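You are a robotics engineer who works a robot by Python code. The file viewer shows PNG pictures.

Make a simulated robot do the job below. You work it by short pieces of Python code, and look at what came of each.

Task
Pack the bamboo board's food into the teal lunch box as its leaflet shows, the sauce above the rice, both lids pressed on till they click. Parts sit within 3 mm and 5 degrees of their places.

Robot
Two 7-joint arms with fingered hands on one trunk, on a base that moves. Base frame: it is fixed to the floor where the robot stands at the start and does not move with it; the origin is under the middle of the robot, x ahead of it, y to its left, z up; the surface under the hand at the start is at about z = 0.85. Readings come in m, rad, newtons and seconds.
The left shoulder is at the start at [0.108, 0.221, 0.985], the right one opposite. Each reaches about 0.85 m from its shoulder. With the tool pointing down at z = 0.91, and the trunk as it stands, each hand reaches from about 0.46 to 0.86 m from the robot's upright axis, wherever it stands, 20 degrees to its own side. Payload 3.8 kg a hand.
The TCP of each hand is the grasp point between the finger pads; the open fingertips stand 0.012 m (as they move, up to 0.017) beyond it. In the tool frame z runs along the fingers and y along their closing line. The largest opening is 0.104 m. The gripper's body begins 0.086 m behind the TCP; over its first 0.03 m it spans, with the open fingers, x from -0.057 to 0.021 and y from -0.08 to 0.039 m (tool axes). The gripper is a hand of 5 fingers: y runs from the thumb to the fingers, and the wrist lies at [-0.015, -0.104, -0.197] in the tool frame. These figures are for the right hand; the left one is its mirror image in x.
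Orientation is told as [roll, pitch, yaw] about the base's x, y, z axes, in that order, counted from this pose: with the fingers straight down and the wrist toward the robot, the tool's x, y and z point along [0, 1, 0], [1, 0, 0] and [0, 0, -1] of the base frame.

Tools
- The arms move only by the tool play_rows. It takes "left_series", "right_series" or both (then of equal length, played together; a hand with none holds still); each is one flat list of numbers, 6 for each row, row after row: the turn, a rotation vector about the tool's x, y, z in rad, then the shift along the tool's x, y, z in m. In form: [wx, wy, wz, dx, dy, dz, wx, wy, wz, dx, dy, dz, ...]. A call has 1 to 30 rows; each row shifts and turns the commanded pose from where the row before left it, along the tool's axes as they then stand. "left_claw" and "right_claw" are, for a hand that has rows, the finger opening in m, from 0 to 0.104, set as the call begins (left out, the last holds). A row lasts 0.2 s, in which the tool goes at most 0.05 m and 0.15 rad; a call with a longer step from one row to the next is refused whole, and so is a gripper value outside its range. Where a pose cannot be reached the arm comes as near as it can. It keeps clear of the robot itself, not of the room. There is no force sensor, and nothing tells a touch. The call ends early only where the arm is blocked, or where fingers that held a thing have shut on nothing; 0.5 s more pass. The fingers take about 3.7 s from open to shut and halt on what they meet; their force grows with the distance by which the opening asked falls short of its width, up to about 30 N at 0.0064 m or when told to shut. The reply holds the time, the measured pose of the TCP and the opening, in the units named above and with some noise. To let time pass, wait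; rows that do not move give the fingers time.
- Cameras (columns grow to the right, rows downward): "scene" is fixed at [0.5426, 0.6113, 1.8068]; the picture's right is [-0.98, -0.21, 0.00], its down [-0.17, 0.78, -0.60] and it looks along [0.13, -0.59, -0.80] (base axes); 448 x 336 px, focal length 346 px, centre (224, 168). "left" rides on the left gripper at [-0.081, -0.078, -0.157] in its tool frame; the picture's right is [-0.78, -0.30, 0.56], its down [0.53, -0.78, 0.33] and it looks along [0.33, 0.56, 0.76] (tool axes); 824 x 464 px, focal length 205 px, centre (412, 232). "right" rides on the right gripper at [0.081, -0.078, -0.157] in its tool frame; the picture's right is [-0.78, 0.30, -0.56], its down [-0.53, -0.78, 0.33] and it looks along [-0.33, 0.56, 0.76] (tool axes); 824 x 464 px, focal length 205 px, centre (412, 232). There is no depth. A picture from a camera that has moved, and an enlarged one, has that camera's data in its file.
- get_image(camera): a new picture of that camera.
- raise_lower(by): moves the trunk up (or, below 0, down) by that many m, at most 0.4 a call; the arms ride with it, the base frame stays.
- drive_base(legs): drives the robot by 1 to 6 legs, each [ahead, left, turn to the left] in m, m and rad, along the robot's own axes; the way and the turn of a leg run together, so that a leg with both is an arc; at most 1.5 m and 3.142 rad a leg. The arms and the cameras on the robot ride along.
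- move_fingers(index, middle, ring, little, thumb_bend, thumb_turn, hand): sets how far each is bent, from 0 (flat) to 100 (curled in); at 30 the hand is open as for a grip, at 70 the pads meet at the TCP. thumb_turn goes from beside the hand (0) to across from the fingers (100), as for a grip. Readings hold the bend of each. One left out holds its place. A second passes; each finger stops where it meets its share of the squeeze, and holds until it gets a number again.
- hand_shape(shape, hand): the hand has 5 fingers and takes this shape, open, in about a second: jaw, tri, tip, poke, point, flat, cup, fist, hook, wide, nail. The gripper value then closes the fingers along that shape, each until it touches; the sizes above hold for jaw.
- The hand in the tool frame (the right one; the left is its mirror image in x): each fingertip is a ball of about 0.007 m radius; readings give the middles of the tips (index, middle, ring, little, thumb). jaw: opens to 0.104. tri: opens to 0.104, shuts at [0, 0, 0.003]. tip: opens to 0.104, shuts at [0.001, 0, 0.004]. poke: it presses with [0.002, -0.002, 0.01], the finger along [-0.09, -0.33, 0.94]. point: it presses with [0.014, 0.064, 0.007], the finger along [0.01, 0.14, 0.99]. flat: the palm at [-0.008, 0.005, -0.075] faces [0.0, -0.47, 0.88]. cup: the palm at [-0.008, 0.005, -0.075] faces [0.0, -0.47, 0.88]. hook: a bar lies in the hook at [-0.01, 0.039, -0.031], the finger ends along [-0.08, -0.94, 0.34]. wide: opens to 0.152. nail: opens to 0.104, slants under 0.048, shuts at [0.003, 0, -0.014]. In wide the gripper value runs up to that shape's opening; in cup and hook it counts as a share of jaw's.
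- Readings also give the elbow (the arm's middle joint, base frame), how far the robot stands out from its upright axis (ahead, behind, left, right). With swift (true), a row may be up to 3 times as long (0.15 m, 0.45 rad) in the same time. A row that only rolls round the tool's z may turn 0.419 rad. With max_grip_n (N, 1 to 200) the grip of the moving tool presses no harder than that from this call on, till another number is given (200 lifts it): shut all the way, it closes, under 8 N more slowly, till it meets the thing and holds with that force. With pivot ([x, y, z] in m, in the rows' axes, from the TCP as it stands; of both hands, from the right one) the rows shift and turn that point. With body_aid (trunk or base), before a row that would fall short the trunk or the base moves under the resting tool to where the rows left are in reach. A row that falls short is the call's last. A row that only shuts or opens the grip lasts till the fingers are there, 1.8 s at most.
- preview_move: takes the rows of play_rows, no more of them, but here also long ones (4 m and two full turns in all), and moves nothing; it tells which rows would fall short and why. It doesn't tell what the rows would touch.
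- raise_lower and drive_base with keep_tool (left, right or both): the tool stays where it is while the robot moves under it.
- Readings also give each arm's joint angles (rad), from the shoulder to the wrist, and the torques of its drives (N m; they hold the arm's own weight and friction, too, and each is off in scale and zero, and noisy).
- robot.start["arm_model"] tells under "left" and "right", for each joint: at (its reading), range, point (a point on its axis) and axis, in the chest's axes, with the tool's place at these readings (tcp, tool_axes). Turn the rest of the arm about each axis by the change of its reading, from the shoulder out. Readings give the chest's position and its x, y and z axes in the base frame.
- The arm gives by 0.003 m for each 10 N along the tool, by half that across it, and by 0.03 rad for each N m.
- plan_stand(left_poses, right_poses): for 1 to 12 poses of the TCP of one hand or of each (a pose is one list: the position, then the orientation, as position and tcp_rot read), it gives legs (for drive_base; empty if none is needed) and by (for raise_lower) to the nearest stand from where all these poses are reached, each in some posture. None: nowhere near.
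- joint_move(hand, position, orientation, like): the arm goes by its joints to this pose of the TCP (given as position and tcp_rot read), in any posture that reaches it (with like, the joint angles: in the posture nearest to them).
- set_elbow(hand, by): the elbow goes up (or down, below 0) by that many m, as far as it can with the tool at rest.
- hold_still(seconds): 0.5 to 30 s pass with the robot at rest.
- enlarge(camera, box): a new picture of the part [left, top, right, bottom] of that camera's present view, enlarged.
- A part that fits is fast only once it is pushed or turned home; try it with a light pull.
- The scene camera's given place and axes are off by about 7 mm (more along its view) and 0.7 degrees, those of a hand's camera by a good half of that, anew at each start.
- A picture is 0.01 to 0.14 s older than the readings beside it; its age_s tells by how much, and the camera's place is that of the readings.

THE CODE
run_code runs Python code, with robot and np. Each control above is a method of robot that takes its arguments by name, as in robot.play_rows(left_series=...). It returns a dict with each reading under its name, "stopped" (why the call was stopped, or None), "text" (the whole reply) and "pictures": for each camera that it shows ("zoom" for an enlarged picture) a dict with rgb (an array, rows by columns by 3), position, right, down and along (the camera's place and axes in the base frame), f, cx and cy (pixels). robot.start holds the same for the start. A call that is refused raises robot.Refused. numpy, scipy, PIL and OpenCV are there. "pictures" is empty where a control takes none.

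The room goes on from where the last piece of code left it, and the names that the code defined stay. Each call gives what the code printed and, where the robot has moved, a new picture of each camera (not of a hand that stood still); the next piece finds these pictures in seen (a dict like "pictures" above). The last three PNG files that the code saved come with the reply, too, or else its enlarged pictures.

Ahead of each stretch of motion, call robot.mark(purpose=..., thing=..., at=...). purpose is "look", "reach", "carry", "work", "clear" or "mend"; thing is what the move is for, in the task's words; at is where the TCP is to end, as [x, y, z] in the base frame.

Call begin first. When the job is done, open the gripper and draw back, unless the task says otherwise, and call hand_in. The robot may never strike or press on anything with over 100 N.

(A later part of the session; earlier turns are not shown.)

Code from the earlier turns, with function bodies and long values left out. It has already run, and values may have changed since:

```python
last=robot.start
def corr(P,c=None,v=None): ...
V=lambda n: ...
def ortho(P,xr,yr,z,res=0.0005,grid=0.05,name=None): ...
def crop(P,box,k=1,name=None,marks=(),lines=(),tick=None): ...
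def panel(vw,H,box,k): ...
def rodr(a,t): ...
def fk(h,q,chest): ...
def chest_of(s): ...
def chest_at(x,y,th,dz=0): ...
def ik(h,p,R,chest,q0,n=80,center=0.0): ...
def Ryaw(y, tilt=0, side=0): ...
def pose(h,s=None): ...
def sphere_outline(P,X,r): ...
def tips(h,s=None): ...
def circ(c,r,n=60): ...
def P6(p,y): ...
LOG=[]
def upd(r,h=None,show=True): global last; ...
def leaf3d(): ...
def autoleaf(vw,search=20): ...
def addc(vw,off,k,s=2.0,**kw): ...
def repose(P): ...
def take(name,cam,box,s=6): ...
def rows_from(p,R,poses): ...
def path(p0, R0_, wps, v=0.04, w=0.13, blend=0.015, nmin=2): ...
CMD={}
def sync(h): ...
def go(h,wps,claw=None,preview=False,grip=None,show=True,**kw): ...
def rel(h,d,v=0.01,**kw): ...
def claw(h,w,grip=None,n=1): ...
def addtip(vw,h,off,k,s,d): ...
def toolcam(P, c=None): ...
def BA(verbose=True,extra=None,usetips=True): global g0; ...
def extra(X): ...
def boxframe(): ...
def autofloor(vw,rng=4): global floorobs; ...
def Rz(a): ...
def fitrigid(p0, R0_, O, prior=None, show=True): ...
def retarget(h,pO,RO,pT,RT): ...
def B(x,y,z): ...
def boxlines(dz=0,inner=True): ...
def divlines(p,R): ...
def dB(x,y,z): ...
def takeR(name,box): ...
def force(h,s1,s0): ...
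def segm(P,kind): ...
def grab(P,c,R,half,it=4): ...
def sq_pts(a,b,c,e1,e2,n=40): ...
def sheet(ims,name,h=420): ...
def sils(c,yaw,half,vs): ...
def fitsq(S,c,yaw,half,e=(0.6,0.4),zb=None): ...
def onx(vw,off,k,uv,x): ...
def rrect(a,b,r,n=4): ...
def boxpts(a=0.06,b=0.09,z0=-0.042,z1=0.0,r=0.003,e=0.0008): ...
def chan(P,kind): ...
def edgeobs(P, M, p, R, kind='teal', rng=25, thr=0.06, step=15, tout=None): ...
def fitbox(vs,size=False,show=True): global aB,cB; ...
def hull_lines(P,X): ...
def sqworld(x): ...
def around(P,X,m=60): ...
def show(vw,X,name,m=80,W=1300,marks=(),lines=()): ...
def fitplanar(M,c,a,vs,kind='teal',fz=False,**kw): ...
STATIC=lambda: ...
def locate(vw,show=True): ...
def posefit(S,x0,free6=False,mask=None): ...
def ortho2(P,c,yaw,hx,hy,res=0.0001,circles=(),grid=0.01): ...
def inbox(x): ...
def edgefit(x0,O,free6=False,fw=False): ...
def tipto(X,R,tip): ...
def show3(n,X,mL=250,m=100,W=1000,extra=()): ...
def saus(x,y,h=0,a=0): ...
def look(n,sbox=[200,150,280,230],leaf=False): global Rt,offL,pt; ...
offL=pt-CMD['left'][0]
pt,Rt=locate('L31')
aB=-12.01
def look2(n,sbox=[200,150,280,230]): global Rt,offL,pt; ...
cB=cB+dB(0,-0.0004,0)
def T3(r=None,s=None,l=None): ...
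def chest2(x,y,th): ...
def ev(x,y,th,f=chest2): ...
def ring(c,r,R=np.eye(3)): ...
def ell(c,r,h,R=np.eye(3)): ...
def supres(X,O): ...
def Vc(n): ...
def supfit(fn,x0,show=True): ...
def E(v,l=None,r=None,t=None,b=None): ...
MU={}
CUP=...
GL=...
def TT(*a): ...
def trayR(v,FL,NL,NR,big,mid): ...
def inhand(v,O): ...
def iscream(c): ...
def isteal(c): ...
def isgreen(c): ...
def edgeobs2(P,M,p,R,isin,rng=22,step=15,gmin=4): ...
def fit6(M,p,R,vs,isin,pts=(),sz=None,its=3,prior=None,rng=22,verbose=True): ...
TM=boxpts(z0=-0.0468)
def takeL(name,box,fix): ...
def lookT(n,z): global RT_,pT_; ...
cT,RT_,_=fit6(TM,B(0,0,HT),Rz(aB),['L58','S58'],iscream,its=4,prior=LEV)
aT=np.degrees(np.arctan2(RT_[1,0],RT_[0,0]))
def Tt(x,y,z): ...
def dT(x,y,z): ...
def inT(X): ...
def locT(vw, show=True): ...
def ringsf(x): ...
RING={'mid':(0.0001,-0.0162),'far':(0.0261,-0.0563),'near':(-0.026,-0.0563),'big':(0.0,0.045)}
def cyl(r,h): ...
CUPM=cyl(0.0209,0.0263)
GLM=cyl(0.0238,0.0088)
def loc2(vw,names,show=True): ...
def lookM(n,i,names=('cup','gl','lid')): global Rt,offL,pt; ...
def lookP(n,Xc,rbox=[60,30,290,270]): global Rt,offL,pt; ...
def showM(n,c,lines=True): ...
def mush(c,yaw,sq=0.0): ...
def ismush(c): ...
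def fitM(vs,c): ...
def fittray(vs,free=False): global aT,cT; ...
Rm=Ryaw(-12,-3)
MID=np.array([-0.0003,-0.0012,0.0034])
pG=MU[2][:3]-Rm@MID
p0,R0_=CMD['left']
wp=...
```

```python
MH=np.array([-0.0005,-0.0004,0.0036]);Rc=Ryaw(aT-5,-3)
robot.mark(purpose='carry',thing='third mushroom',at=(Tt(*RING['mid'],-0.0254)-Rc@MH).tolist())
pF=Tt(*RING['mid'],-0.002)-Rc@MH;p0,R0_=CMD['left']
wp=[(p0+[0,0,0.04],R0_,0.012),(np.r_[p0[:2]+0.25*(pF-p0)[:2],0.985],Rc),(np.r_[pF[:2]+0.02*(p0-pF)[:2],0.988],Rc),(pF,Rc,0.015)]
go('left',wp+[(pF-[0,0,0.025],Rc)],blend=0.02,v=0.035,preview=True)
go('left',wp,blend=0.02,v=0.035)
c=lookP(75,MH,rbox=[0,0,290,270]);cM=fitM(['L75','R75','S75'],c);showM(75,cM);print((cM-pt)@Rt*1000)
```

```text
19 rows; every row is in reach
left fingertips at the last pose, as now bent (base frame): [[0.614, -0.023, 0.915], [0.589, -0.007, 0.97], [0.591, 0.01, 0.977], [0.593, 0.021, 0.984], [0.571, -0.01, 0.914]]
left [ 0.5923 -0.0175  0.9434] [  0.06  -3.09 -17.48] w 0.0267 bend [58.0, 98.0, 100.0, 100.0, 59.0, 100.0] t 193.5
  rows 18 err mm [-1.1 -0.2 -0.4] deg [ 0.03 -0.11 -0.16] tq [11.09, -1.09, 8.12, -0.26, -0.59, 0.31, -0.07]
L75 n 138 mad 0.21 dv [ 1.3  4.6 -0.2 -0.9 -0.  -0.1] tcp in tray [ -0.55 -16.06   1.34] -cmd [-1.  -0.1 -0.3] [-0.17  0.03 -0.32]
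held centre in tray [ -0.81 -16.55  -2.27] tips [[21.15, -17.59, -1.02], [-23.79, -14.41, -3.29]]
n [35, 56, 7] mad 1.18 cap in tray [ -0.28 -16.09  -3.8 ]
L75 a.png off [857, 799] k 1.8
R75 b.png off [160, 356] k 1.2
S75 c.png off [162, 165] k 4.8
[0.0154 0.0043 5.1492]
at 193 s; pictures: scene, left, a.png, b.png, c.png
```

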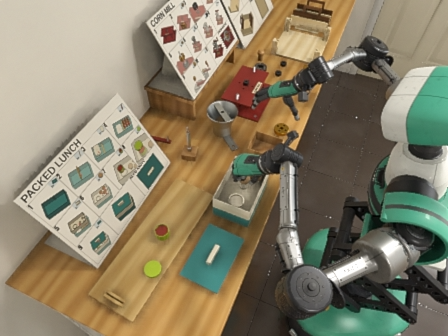

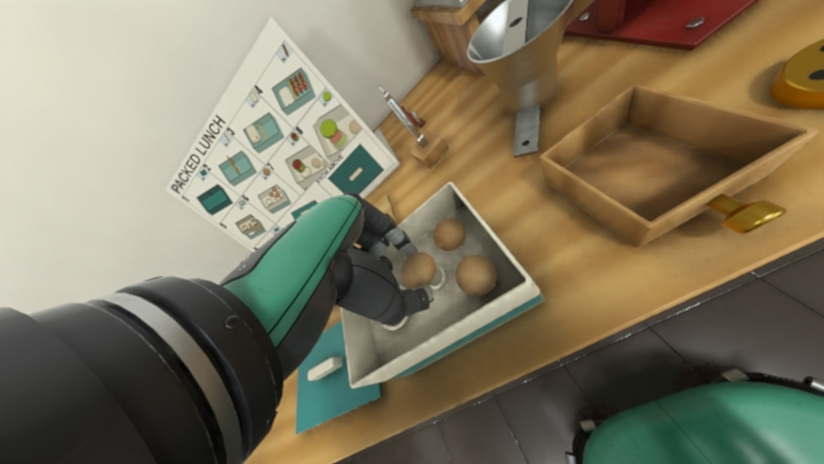

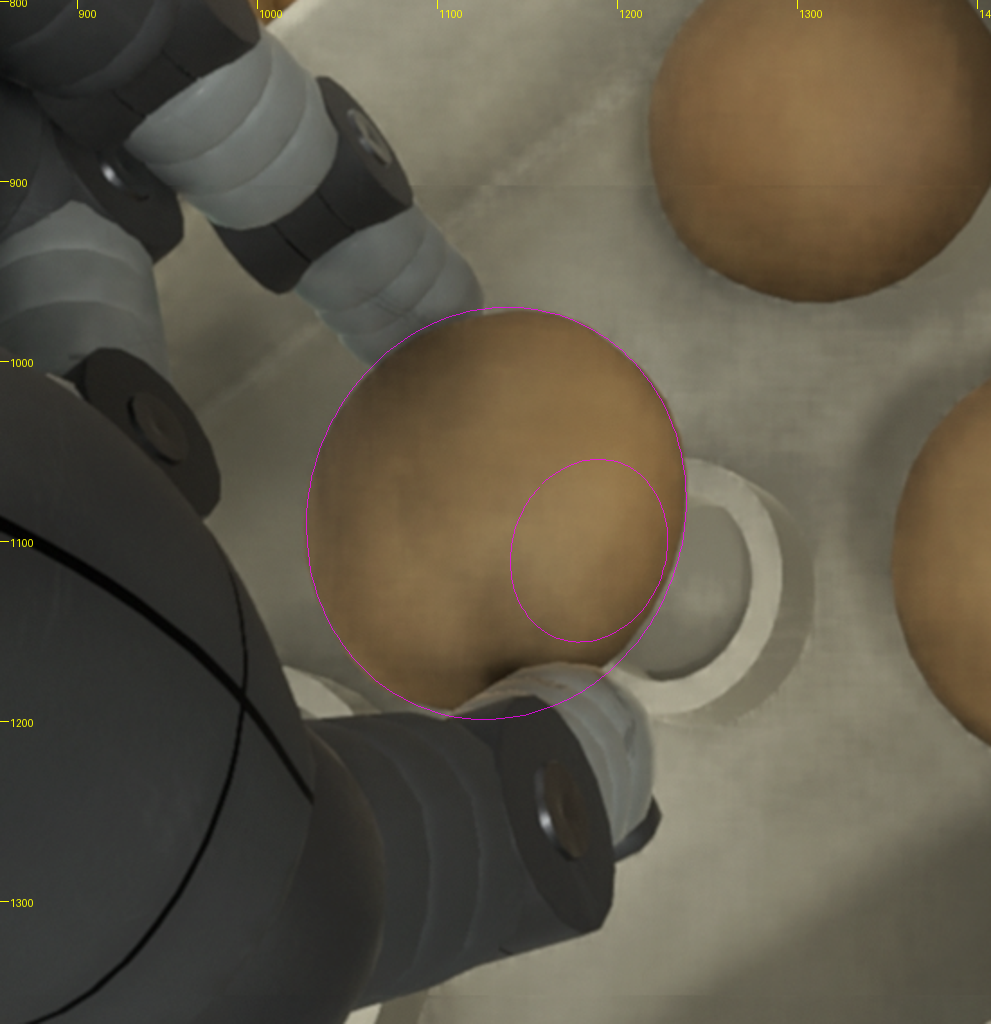

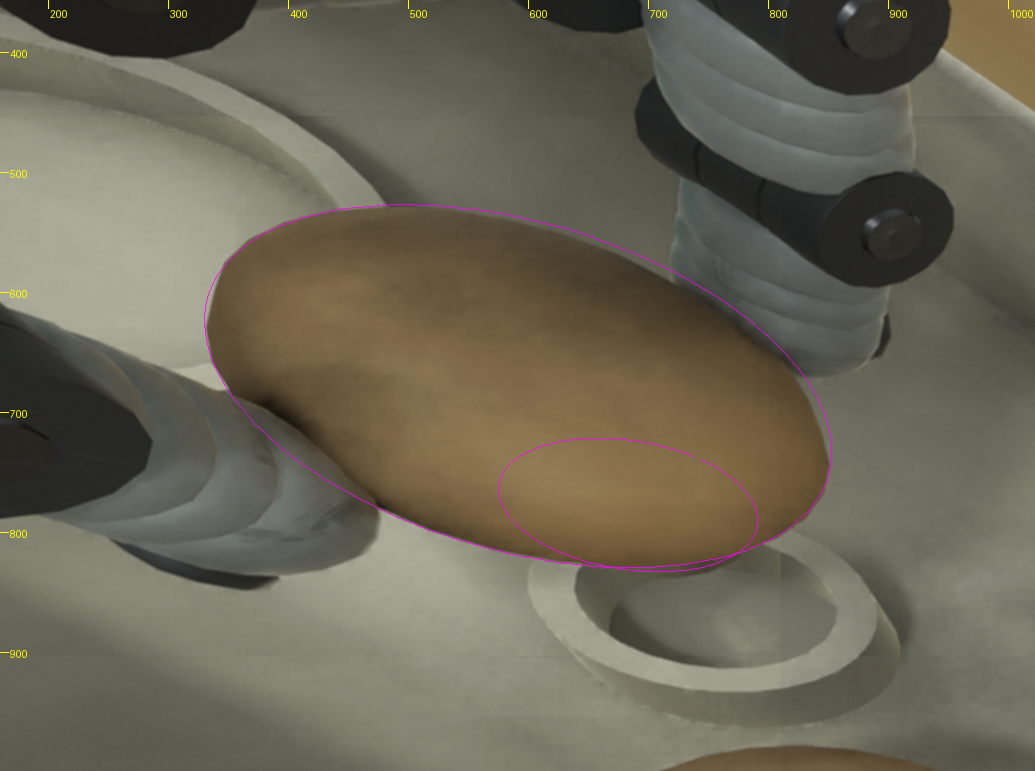

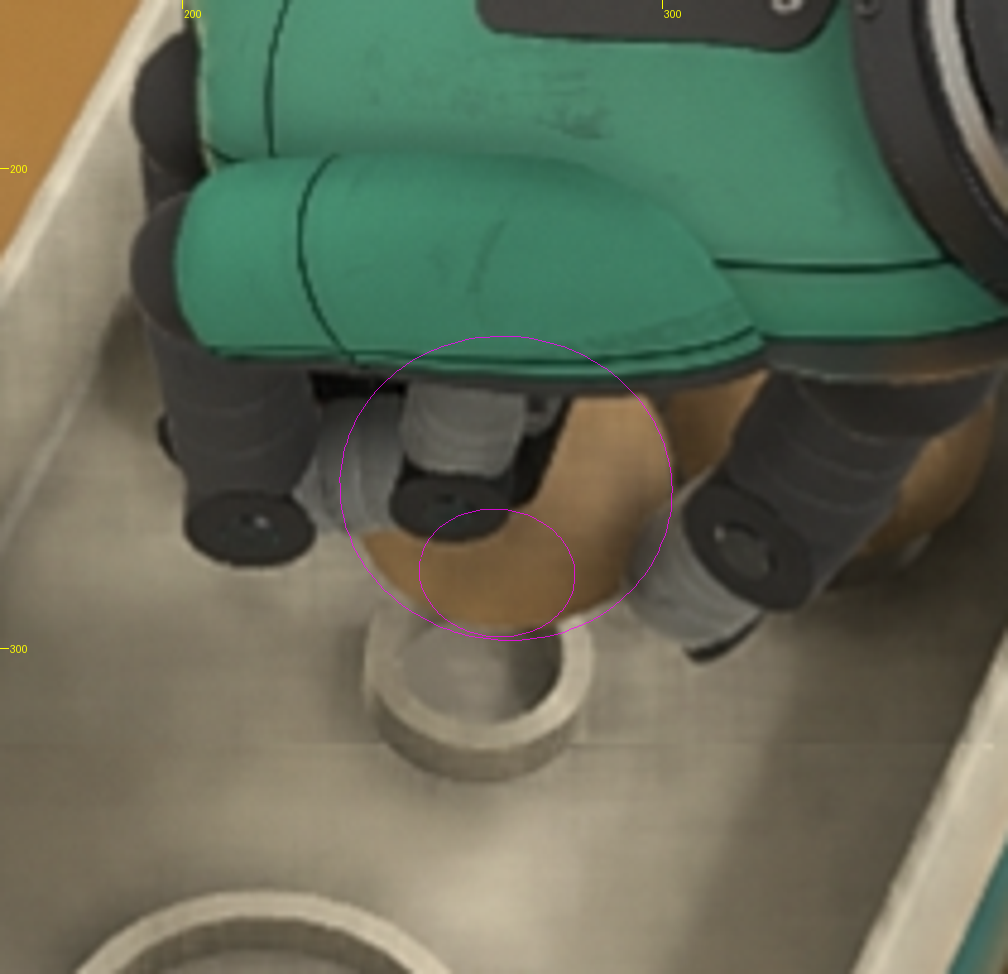

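```python
cM=Tt(-0.0007,-0.0165,-0.0027);MH=Rt.T@(cM-pt)
rel('left',dT(0.0003,0.0001,-0.0148),v=0.008)
c=lookP(76,MH,rbox=[0,0,290,270]);cM=fitM(['L76','R76','S76'],c);showM(76,c)
```

```text
left [ 0.5929 -0.0158  0.9302] [  0.06  -2.92 -17.53] w 0.0267 bend [58.0, 98.0, 100.0, 100.0, 59.0, 100.0] t 194.4
  rows 3 err mm [-0.9  1.5  1.2] deg [ 0.08  0.06 -0.22] tq [11.03, -1.46, 8.29, -0.01, -0.65, 0.3, -0.04]
L76 n 137 mad 0.25 dv [ 1.3  4.5 -1.4  0.2 -0.6  1.2] tcp in tray [  0.38 -15.51 -13.37] -cmd [-0.2  0.2 -0.2] [-0.15  0.16 -0.29]
held centre in tray [  0.22 -15.95 -17.41] tips [[22.08, -17.03, -15.77], [-22.87, -13.88, -17.94]]
n [34, 52, 9] mad 1.3 cap in tray [  0.61 -15.49 -18.69]
L76 a.png off [855, 798] k 1.8
R76 b.png off [252, 448] k 1.2
S76 c.png off [160, 180] k 4.8
at 194 s; pictures: scene, left, a.png, b.png, c.png
```

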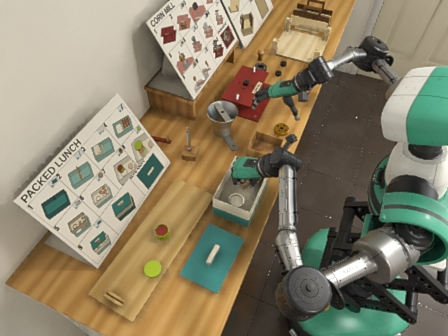

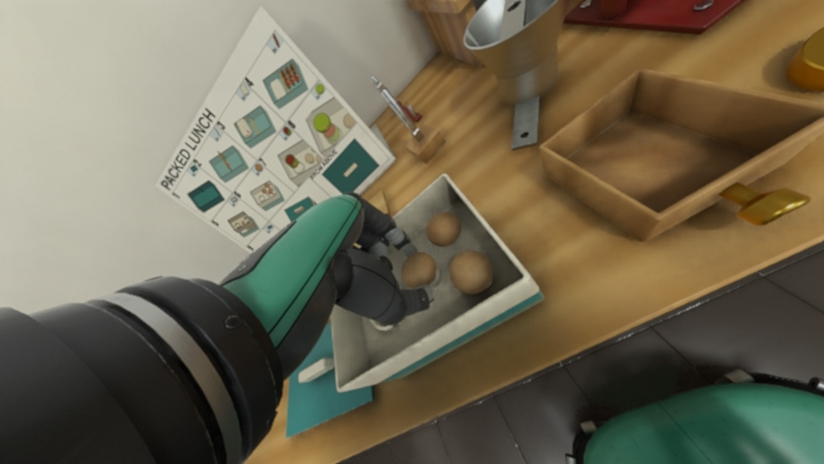

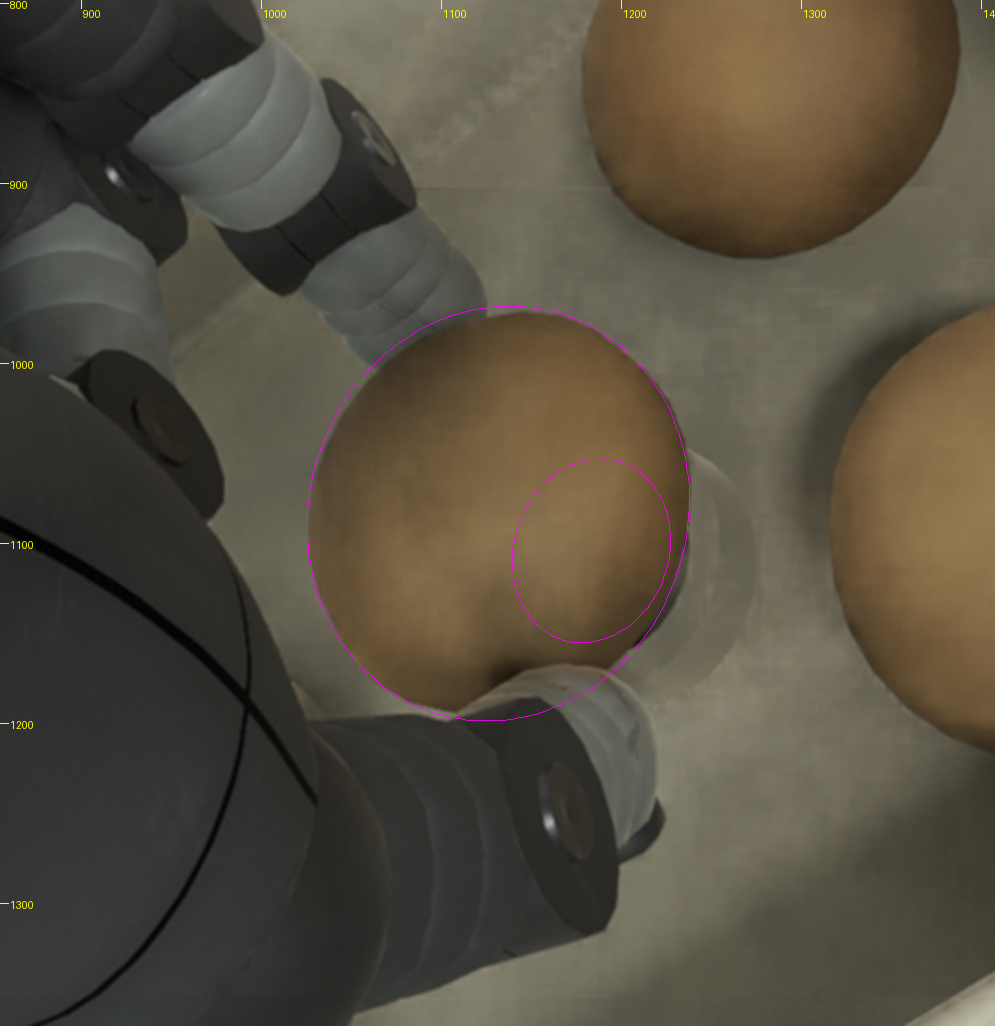

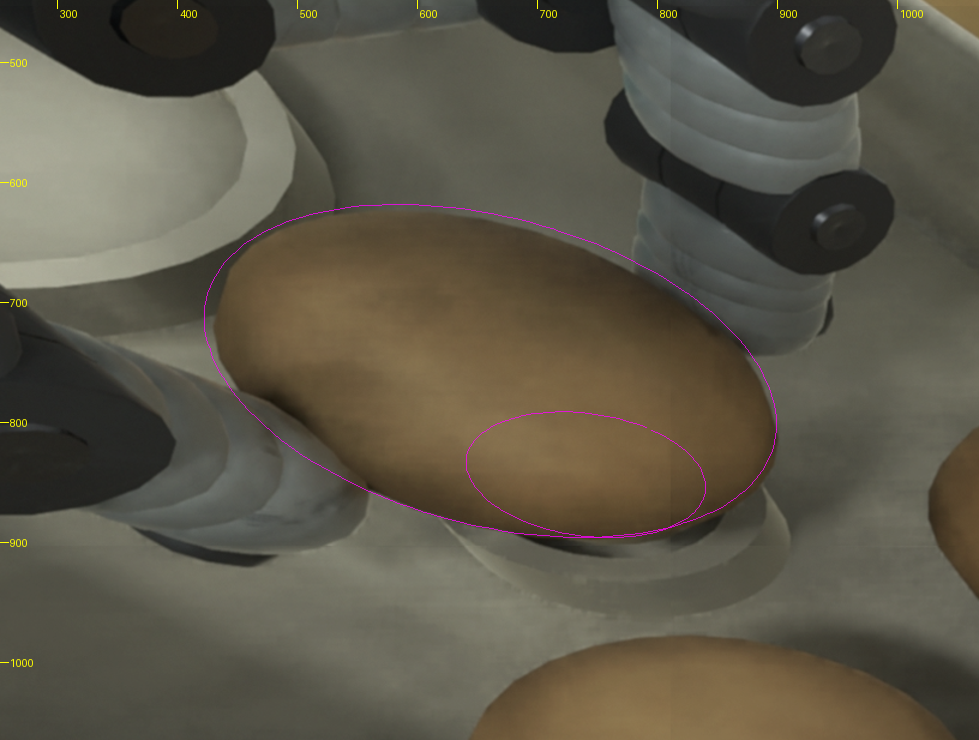

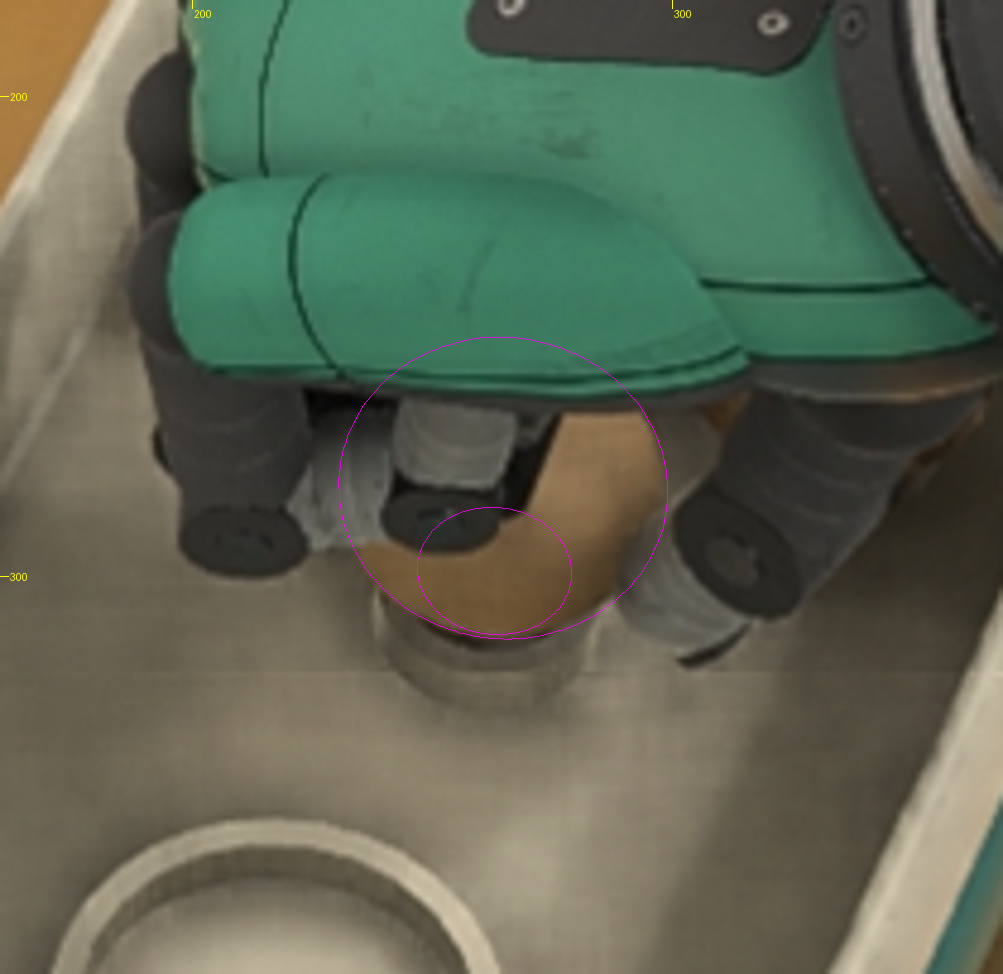

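```python
rel('left',dT(0.0,0.0003,-0.0072),v=0.003);print(force('left',LOG[-1],LOG[-2]))
c=lookP(77,MH,rbox=[0,0,290,270]);cM=fitM(['L77','R77','S77'],c);showM(77,Tt(*RING['mid'],-0.0254))
```

```text
left [ 0.593  -0.0159  0.9216] [  0.06  -2.92 -17.53] w 0.0267 bend [58.0, 98.0, 100.0, 100.0, 59.0, 100.0] t 195.3
  rows 3 err mm [-0.8  1.1 -0.2] deg [ 0.08  0.06 -0.22] tq [10.87, -0.75, 7.97, 0.23, -0.71, 0.27, -0.03]
[-0.1392 -0.1715  0.4326]
L77 n 135 mad 0.3 dv [ 1.6  4.4 -1.1 -0.1 -0.6  0.5] tcp in tray [  0.33 -15.3  -20.79] -cmd [-0.3  0.1 -0.4] [-0.17  0.11 -0.33]
held centre in tray [  0.18 -15.74 -24.83] tips [[22.03, -16.82, -23.18], [-22.91, -13.65, -25.39]]
n [36, 57, 8] mad 1.36 cap in tray [  0.68 -15.22 -26.23]
L77 a.png off [860, 797] k 1.8
R77 b.png off [299, 499] k 1.3
S77 c.png off [160, 188] k 4.8
at 195 s; pictures: scene, left, a.png, b.png, c.png
```

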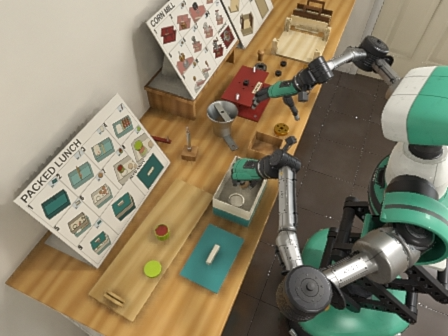

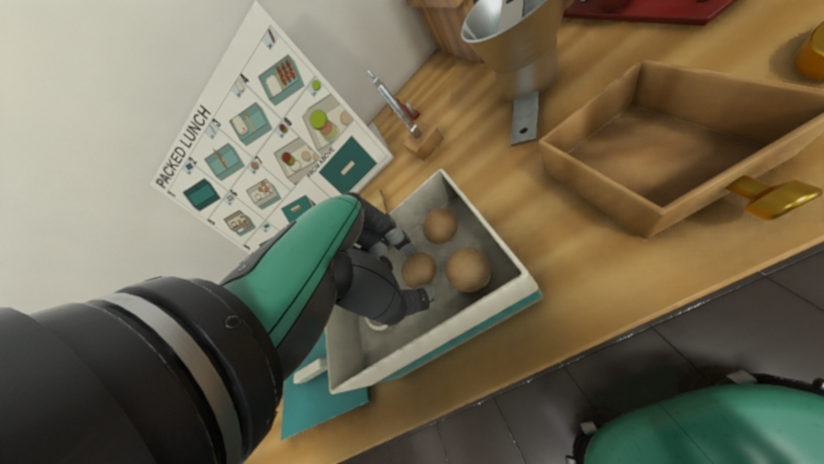

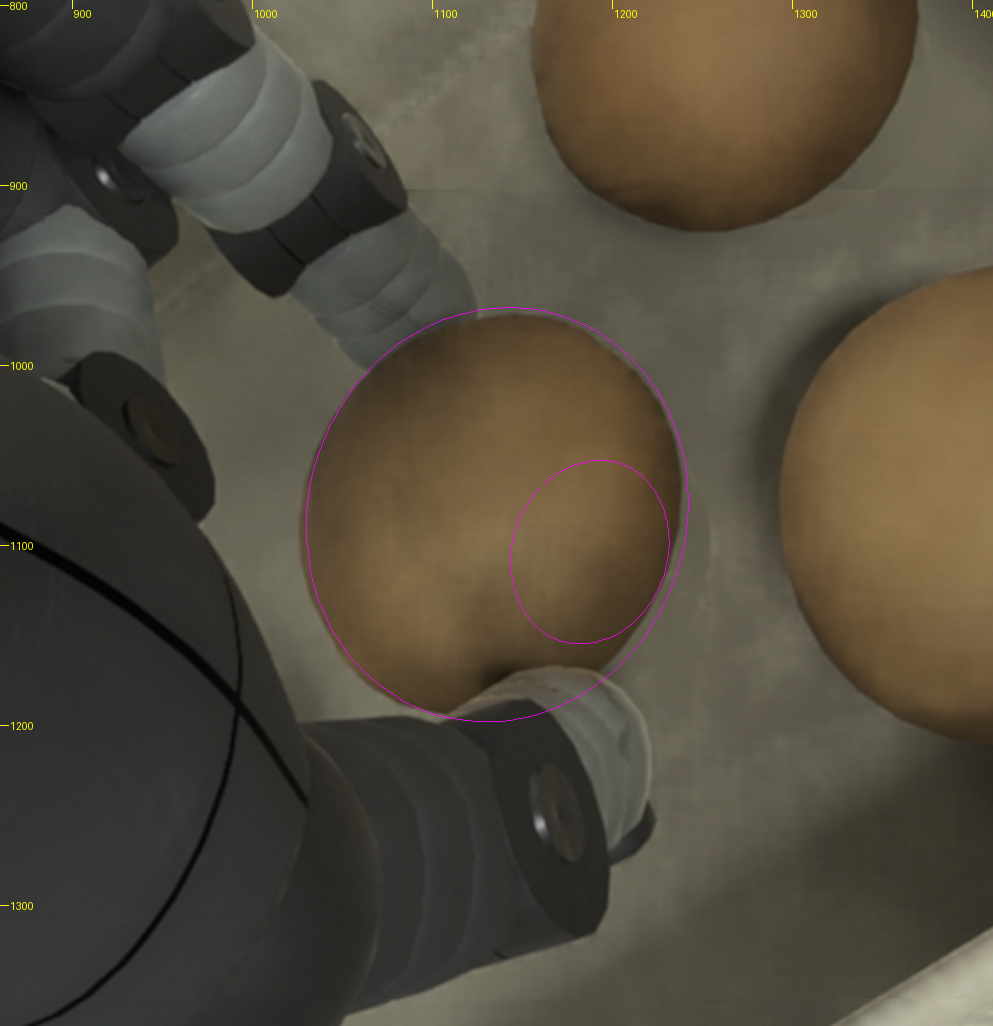

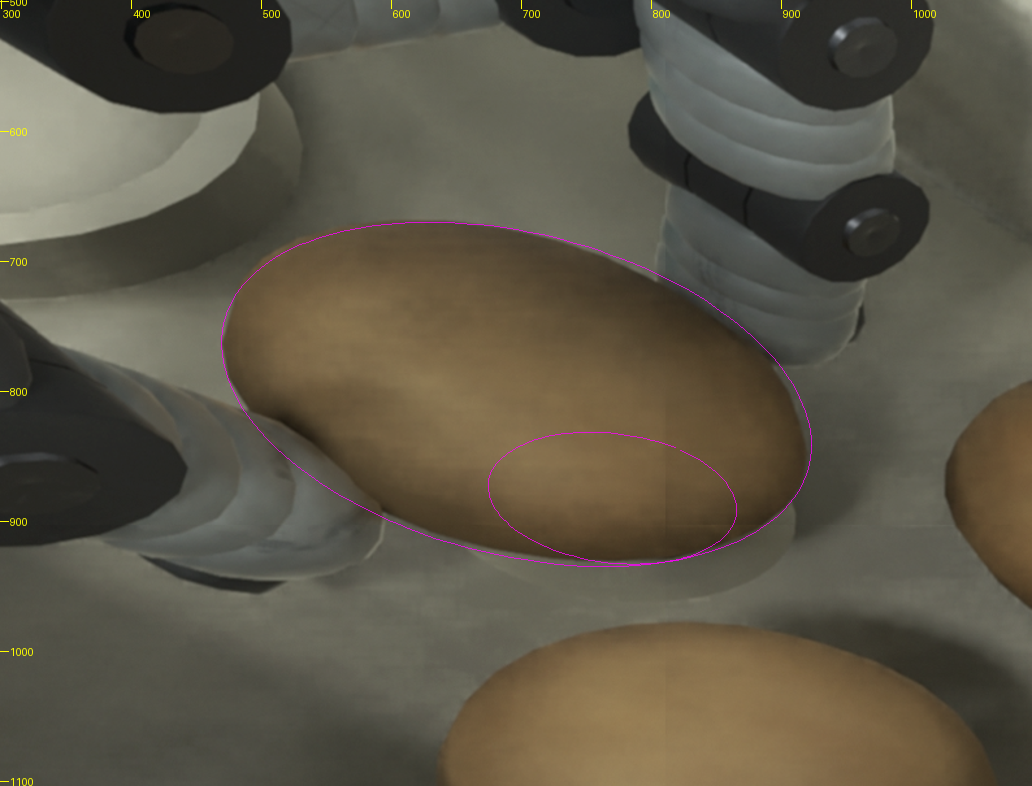

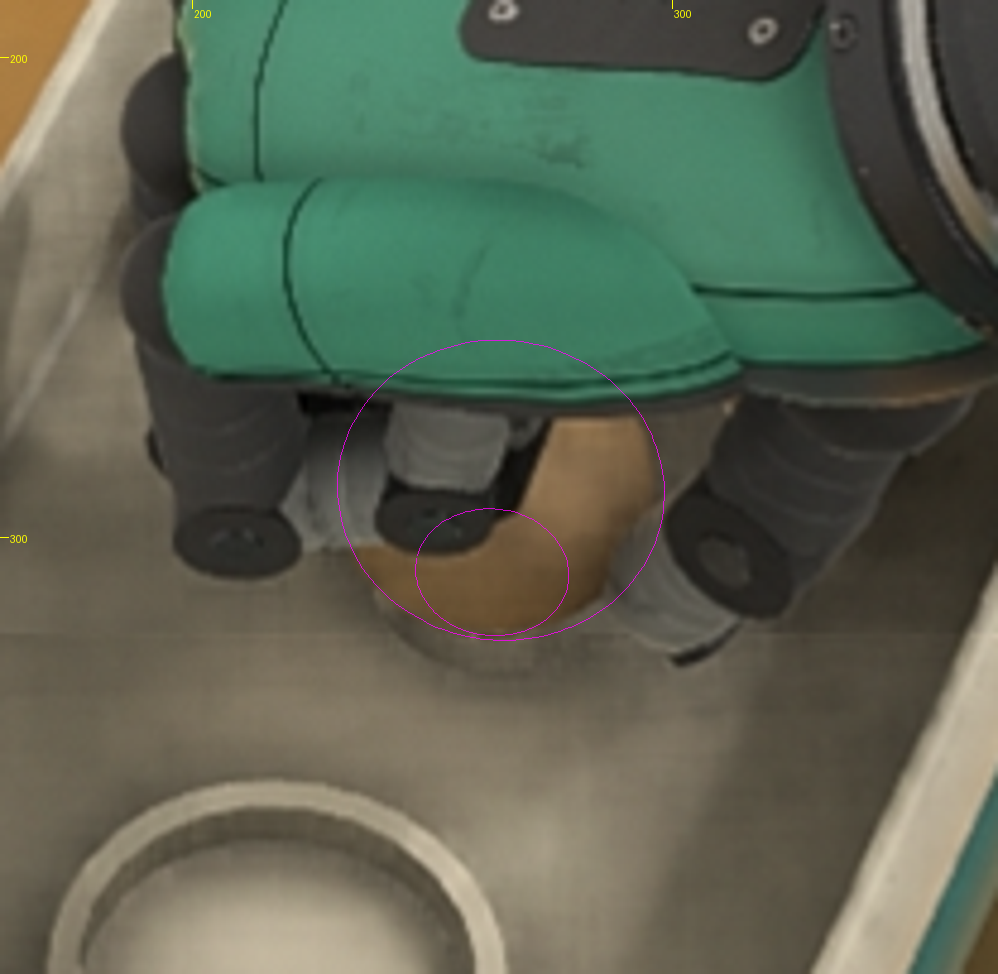

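```python
p0,R0_=CMD['left']
robot.mark(purpose='clear',thing='third mushroom',at=(p0+dT(0.03,0.03,0.06)).tolist())
claw('left',0.043,grip=20)
go('left',[(p0+[0,0,0.035],R0_,0.012),(p0+dT(0.03,0.03,0.06),Ryaw(aT,-2),0.025)],blend=0.008)
upd(robot.hand_shape(shape='tri',hand='left'),'left')
lookP(78,MH,rbox=[0,0,290,270]);fittray(['R78','S78']);locT('L78')
for k in ('mid','near','far'): fitM(['L78','R78','S78'],Tt(*RING[k],-0.0254))
crop(V('R78'),[0,0,1740,1620],0.7,'a.png');crop(V('S78'),[0,0,480,570],2,'b.png')
qL=np.array(last['left_joint angles'])
for y in (0,8,15): print([np.round(ik('left',p,Ryaw(y),chest_of(last),qL,center=0.2)[1:3],3) for p in (CUP[:3],GL[:3],Tt(0,.045,-0.02),Tt(0,.045,0.05))])
```

```text
left [ 0.5929 -0.0158  0.9217] [  0.06  -2.92 -17.53] w 0.0435 bend [53.0, 93.0, 96.0, 97.0, 54.0, 100.0] t 197.0
  tips [[-0.0006, 0.0291, 0.0042], [0.0085, -0.0038, -0.0474], [0.0246, -0.0058, -0.0573], [0.0363, -0.0065, -0.0633], [0.0014, -0.0302, 0.0031]]
left [0.6288 0.0068 0.9824] [ -0.06  -2.18 -12.26] w 0.0435 bend [53.0, 93.0, 95.0, 96.0, 54.0, 100.0] t 199.1
  rows 7 err mm [-0.7  0.9  0.6] deg [-0.09 -0.16  0.05] tq [11.23, -2.18, 7.97, -0.74, -0.65, 0.36, -0.12]
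left [0.6288 0.0066 0.9821] [  0.06  -2.18 -12.38] w 0.0926 bend [31.0, 34.0, 95.0, 96.0, 35.0, 98.0] t 200.0
L78 n 142 mad 0.07 dv [-0.6  1.1  0.3  0.1 -0.6  1. ] tcp in tray [30.5  14.94 39.2 ] -cmd [-0.1  0.3 -0.4] [ 0.01 -0.15 -0.1 ]
held centre in tray [30.33 14.51 35.16] tips [[89.02, 6.44, 39.48], [-28.09, 14.84, 35.1]]
tray moved [-0.05 -0.03 -0.  ] 0.05
L78 n 142 mad 0.06 dv [-1.1  0.8 -0.3  0.2 -0.6  0.9] tcp in tray [30.5  14.94 39.2 ] -cmd [-0.2  0.3 -0.4] [ 0.01 -0.14 -0.05]
n [40, 79, 14] mad 0.83 cap in tray [ -0.   -15.65 -25.33]
n [70, 76, 12] mad 1.24 cap in tray [-25.36 -55.61 -25.66]
n [40, 59, 7] mad 0.85 cap in tray [ 25.57 -55.22 -25.34]
[array([0.   , 0.854]), array([0.   , 0.985]), array([0.   , 0.292]), array([0.   , 0.349])]
[array([0.   , 0.788]), array([0.  , 0.93]), array([0.   , 0.309]), array([0.   , 0.362])]
[array([0.   , 0.725]), array([0.  , 0.87]), array([0.   , 0.331]), array([0.   , 0.313])]
at 207 s; pictures: scene, left, a.png, b.png
```

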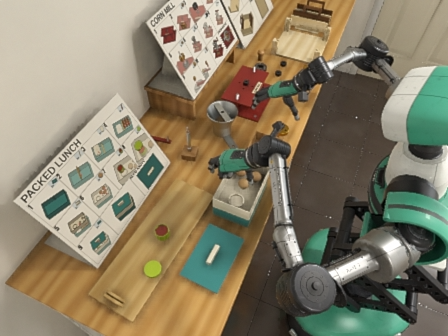

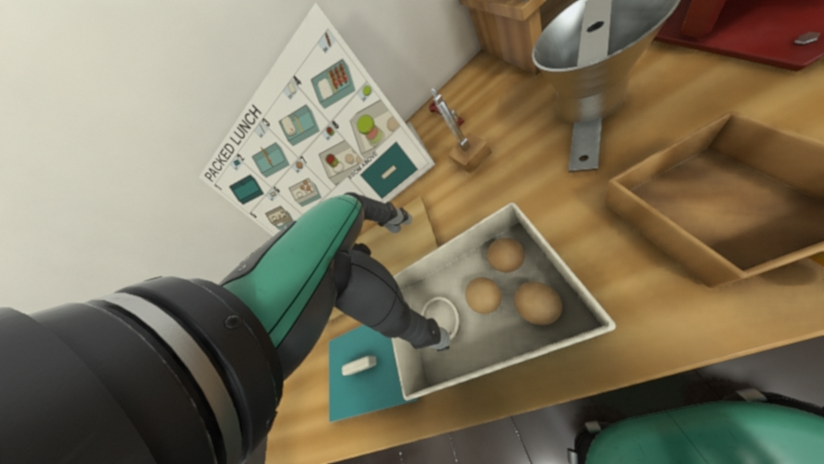

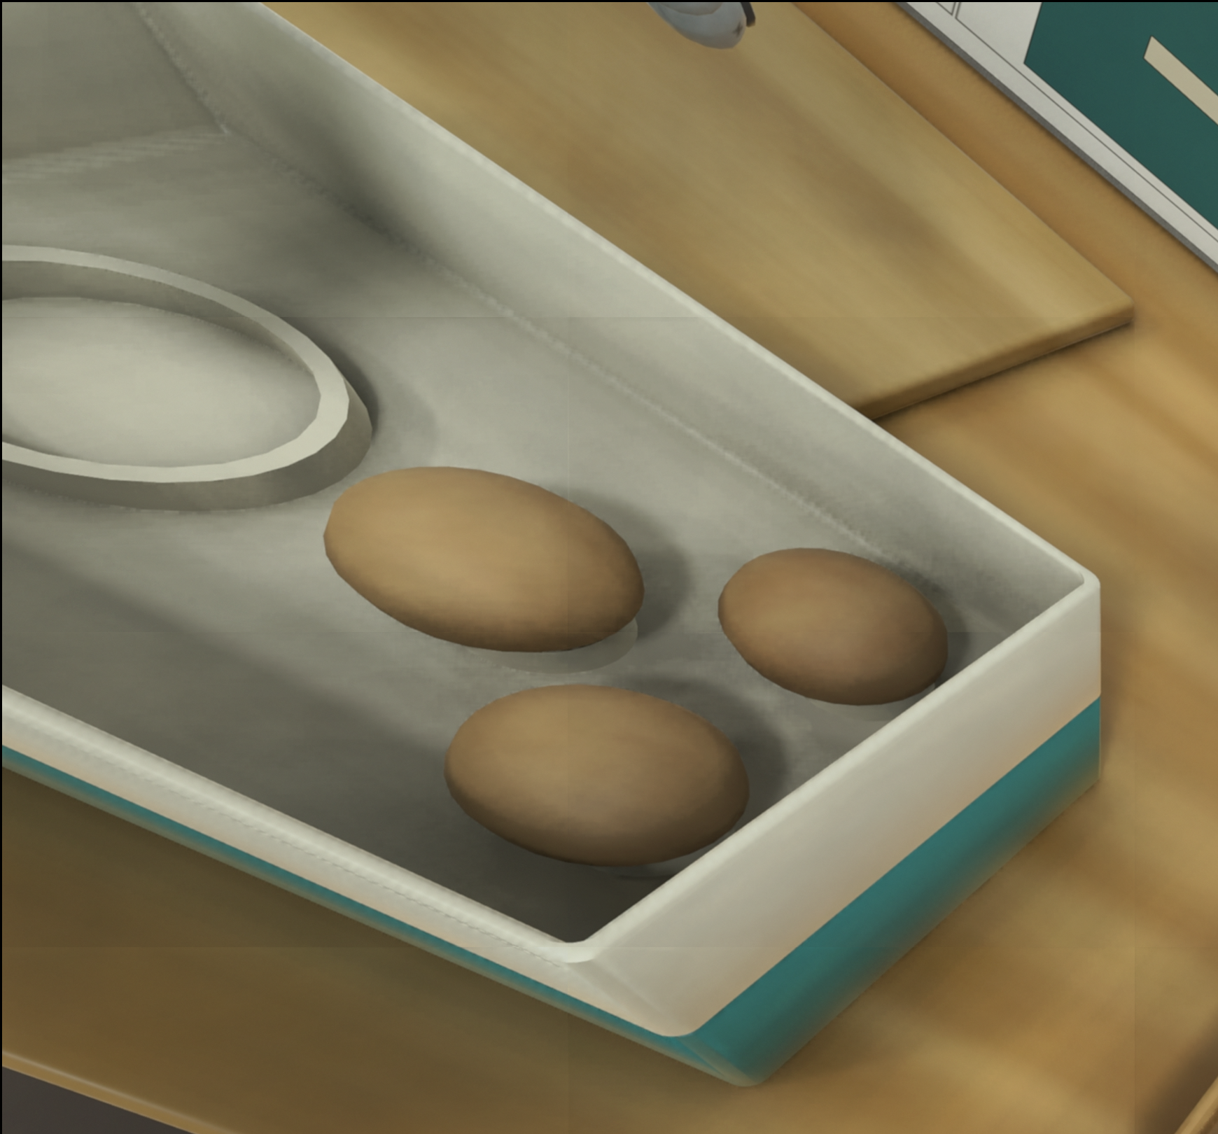

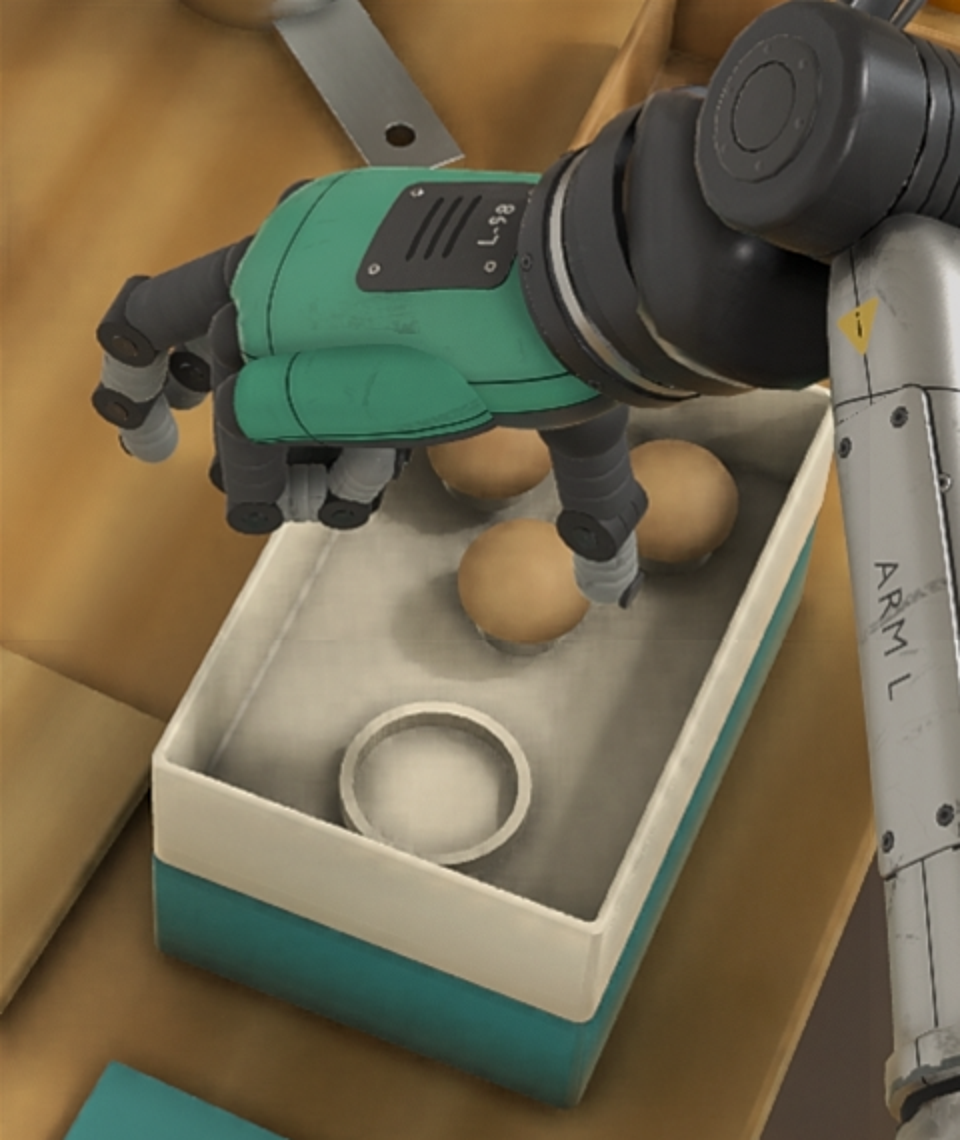

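```python
Rm=Ryaw(8,-1);pG=CUP[:3]-Rm@[0,-0.0005,-0.0045]
robot.mark(purpose='reach',thing='sauce cup',at=pG.tolist())
p0,R0_=CMD['left']
wp=[(pG+[-0.025,-0.025,0.085],Rm),(pG+[0,0,0.04],Rm),(pG+[0,0,0.022],Rm,0.02)]
go('left',wp,blend=0.025,claw=0.058)
take('L79','left',[280,120,760,464]);take('S79','scene',[120,205,200,300]);pt,Rt=loc2('L79',('cup','gl','lid'));offL=pt-CMD['left'][0];print(last['left_fingertips'],((CUP[:3]-pt)@Rt*1000).round(1))
for M,c_,vs in ((CUPM,CUP,['L59','L60','L66','L73','L74','L79','S48','R48','L2','L30']),(GLM,GL,['L59','L60','L66','L67','S48','R48','L2','L30'])):
    p_,R_,M_=fit6(M,c_[:3],np.eye(3),vs,isgreen,sz=[.01]*3,prior=[1,1,1,1e-7,1e-7,1e-7]);print(p_)
XC=CUPM+CUP[:3];show('L79',XC,'a.png',m=300,W=1000,lines=[hull_lines(V('L79'),XC)])
XC=GLM+GL[:3];show('L67',XC,'b.png',m=40,W=1000)
```

```text
left [0.807  0.178  0.9049] [-0.06 -0.92  7.79] w 0.0589 bend [47.0, 47.0, 95.0, 96.0, 47.0, 100.0] t 209.9
  rows 10 err mm [ 1.1 -0.6 -0.3] deg [-0.07  0.07 -0.21] tq [14.05, -1.18, 8.7, 0.64, -0.47, 0.53, -0.08]
L79 n [21, 6, 41] rms 0.4 dv [ 1.  -0.1  0.2 -1.1 -0.8  2.3] tcp [0.809  0.1799 0.9043] -cmd [ 3.1  1.3 -0.9] [-0.06  0.02 -0.27]
[[-0.0083, 0.0365, 0.0042], [0.0091, 0.0354, 0.0043], [0.0255, -0.0075, -0.0546], [0.0369, -0.0079, -0.0609], [-0.0004, -0.0375, 0.0037]] [-0.8 -4.1 16.5]
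n [41, 47, 17, 29, 31, 27, 3, 14, 13, 86] mad 0.41 size [41.7 41.6 26.7] in box [165.42 218.66  -7.56] [-0.    0.   11.99]
[0.8053 0.1785 0.8879]
n [48, 48, 32, 35, 17, 29, 21, 38] mad 0.45 size [47.6 47.4  9.7] in box [136.8  325.13 -26.24] [-0.   -0.   11.99]
[0.7995 0.2886 0.8693]
L79 a.png off [474, 509] k 1.1
L67 b.png off [965, 372] k 2.6
at 210 s; pictures: scene, left, a.png, b.png
```

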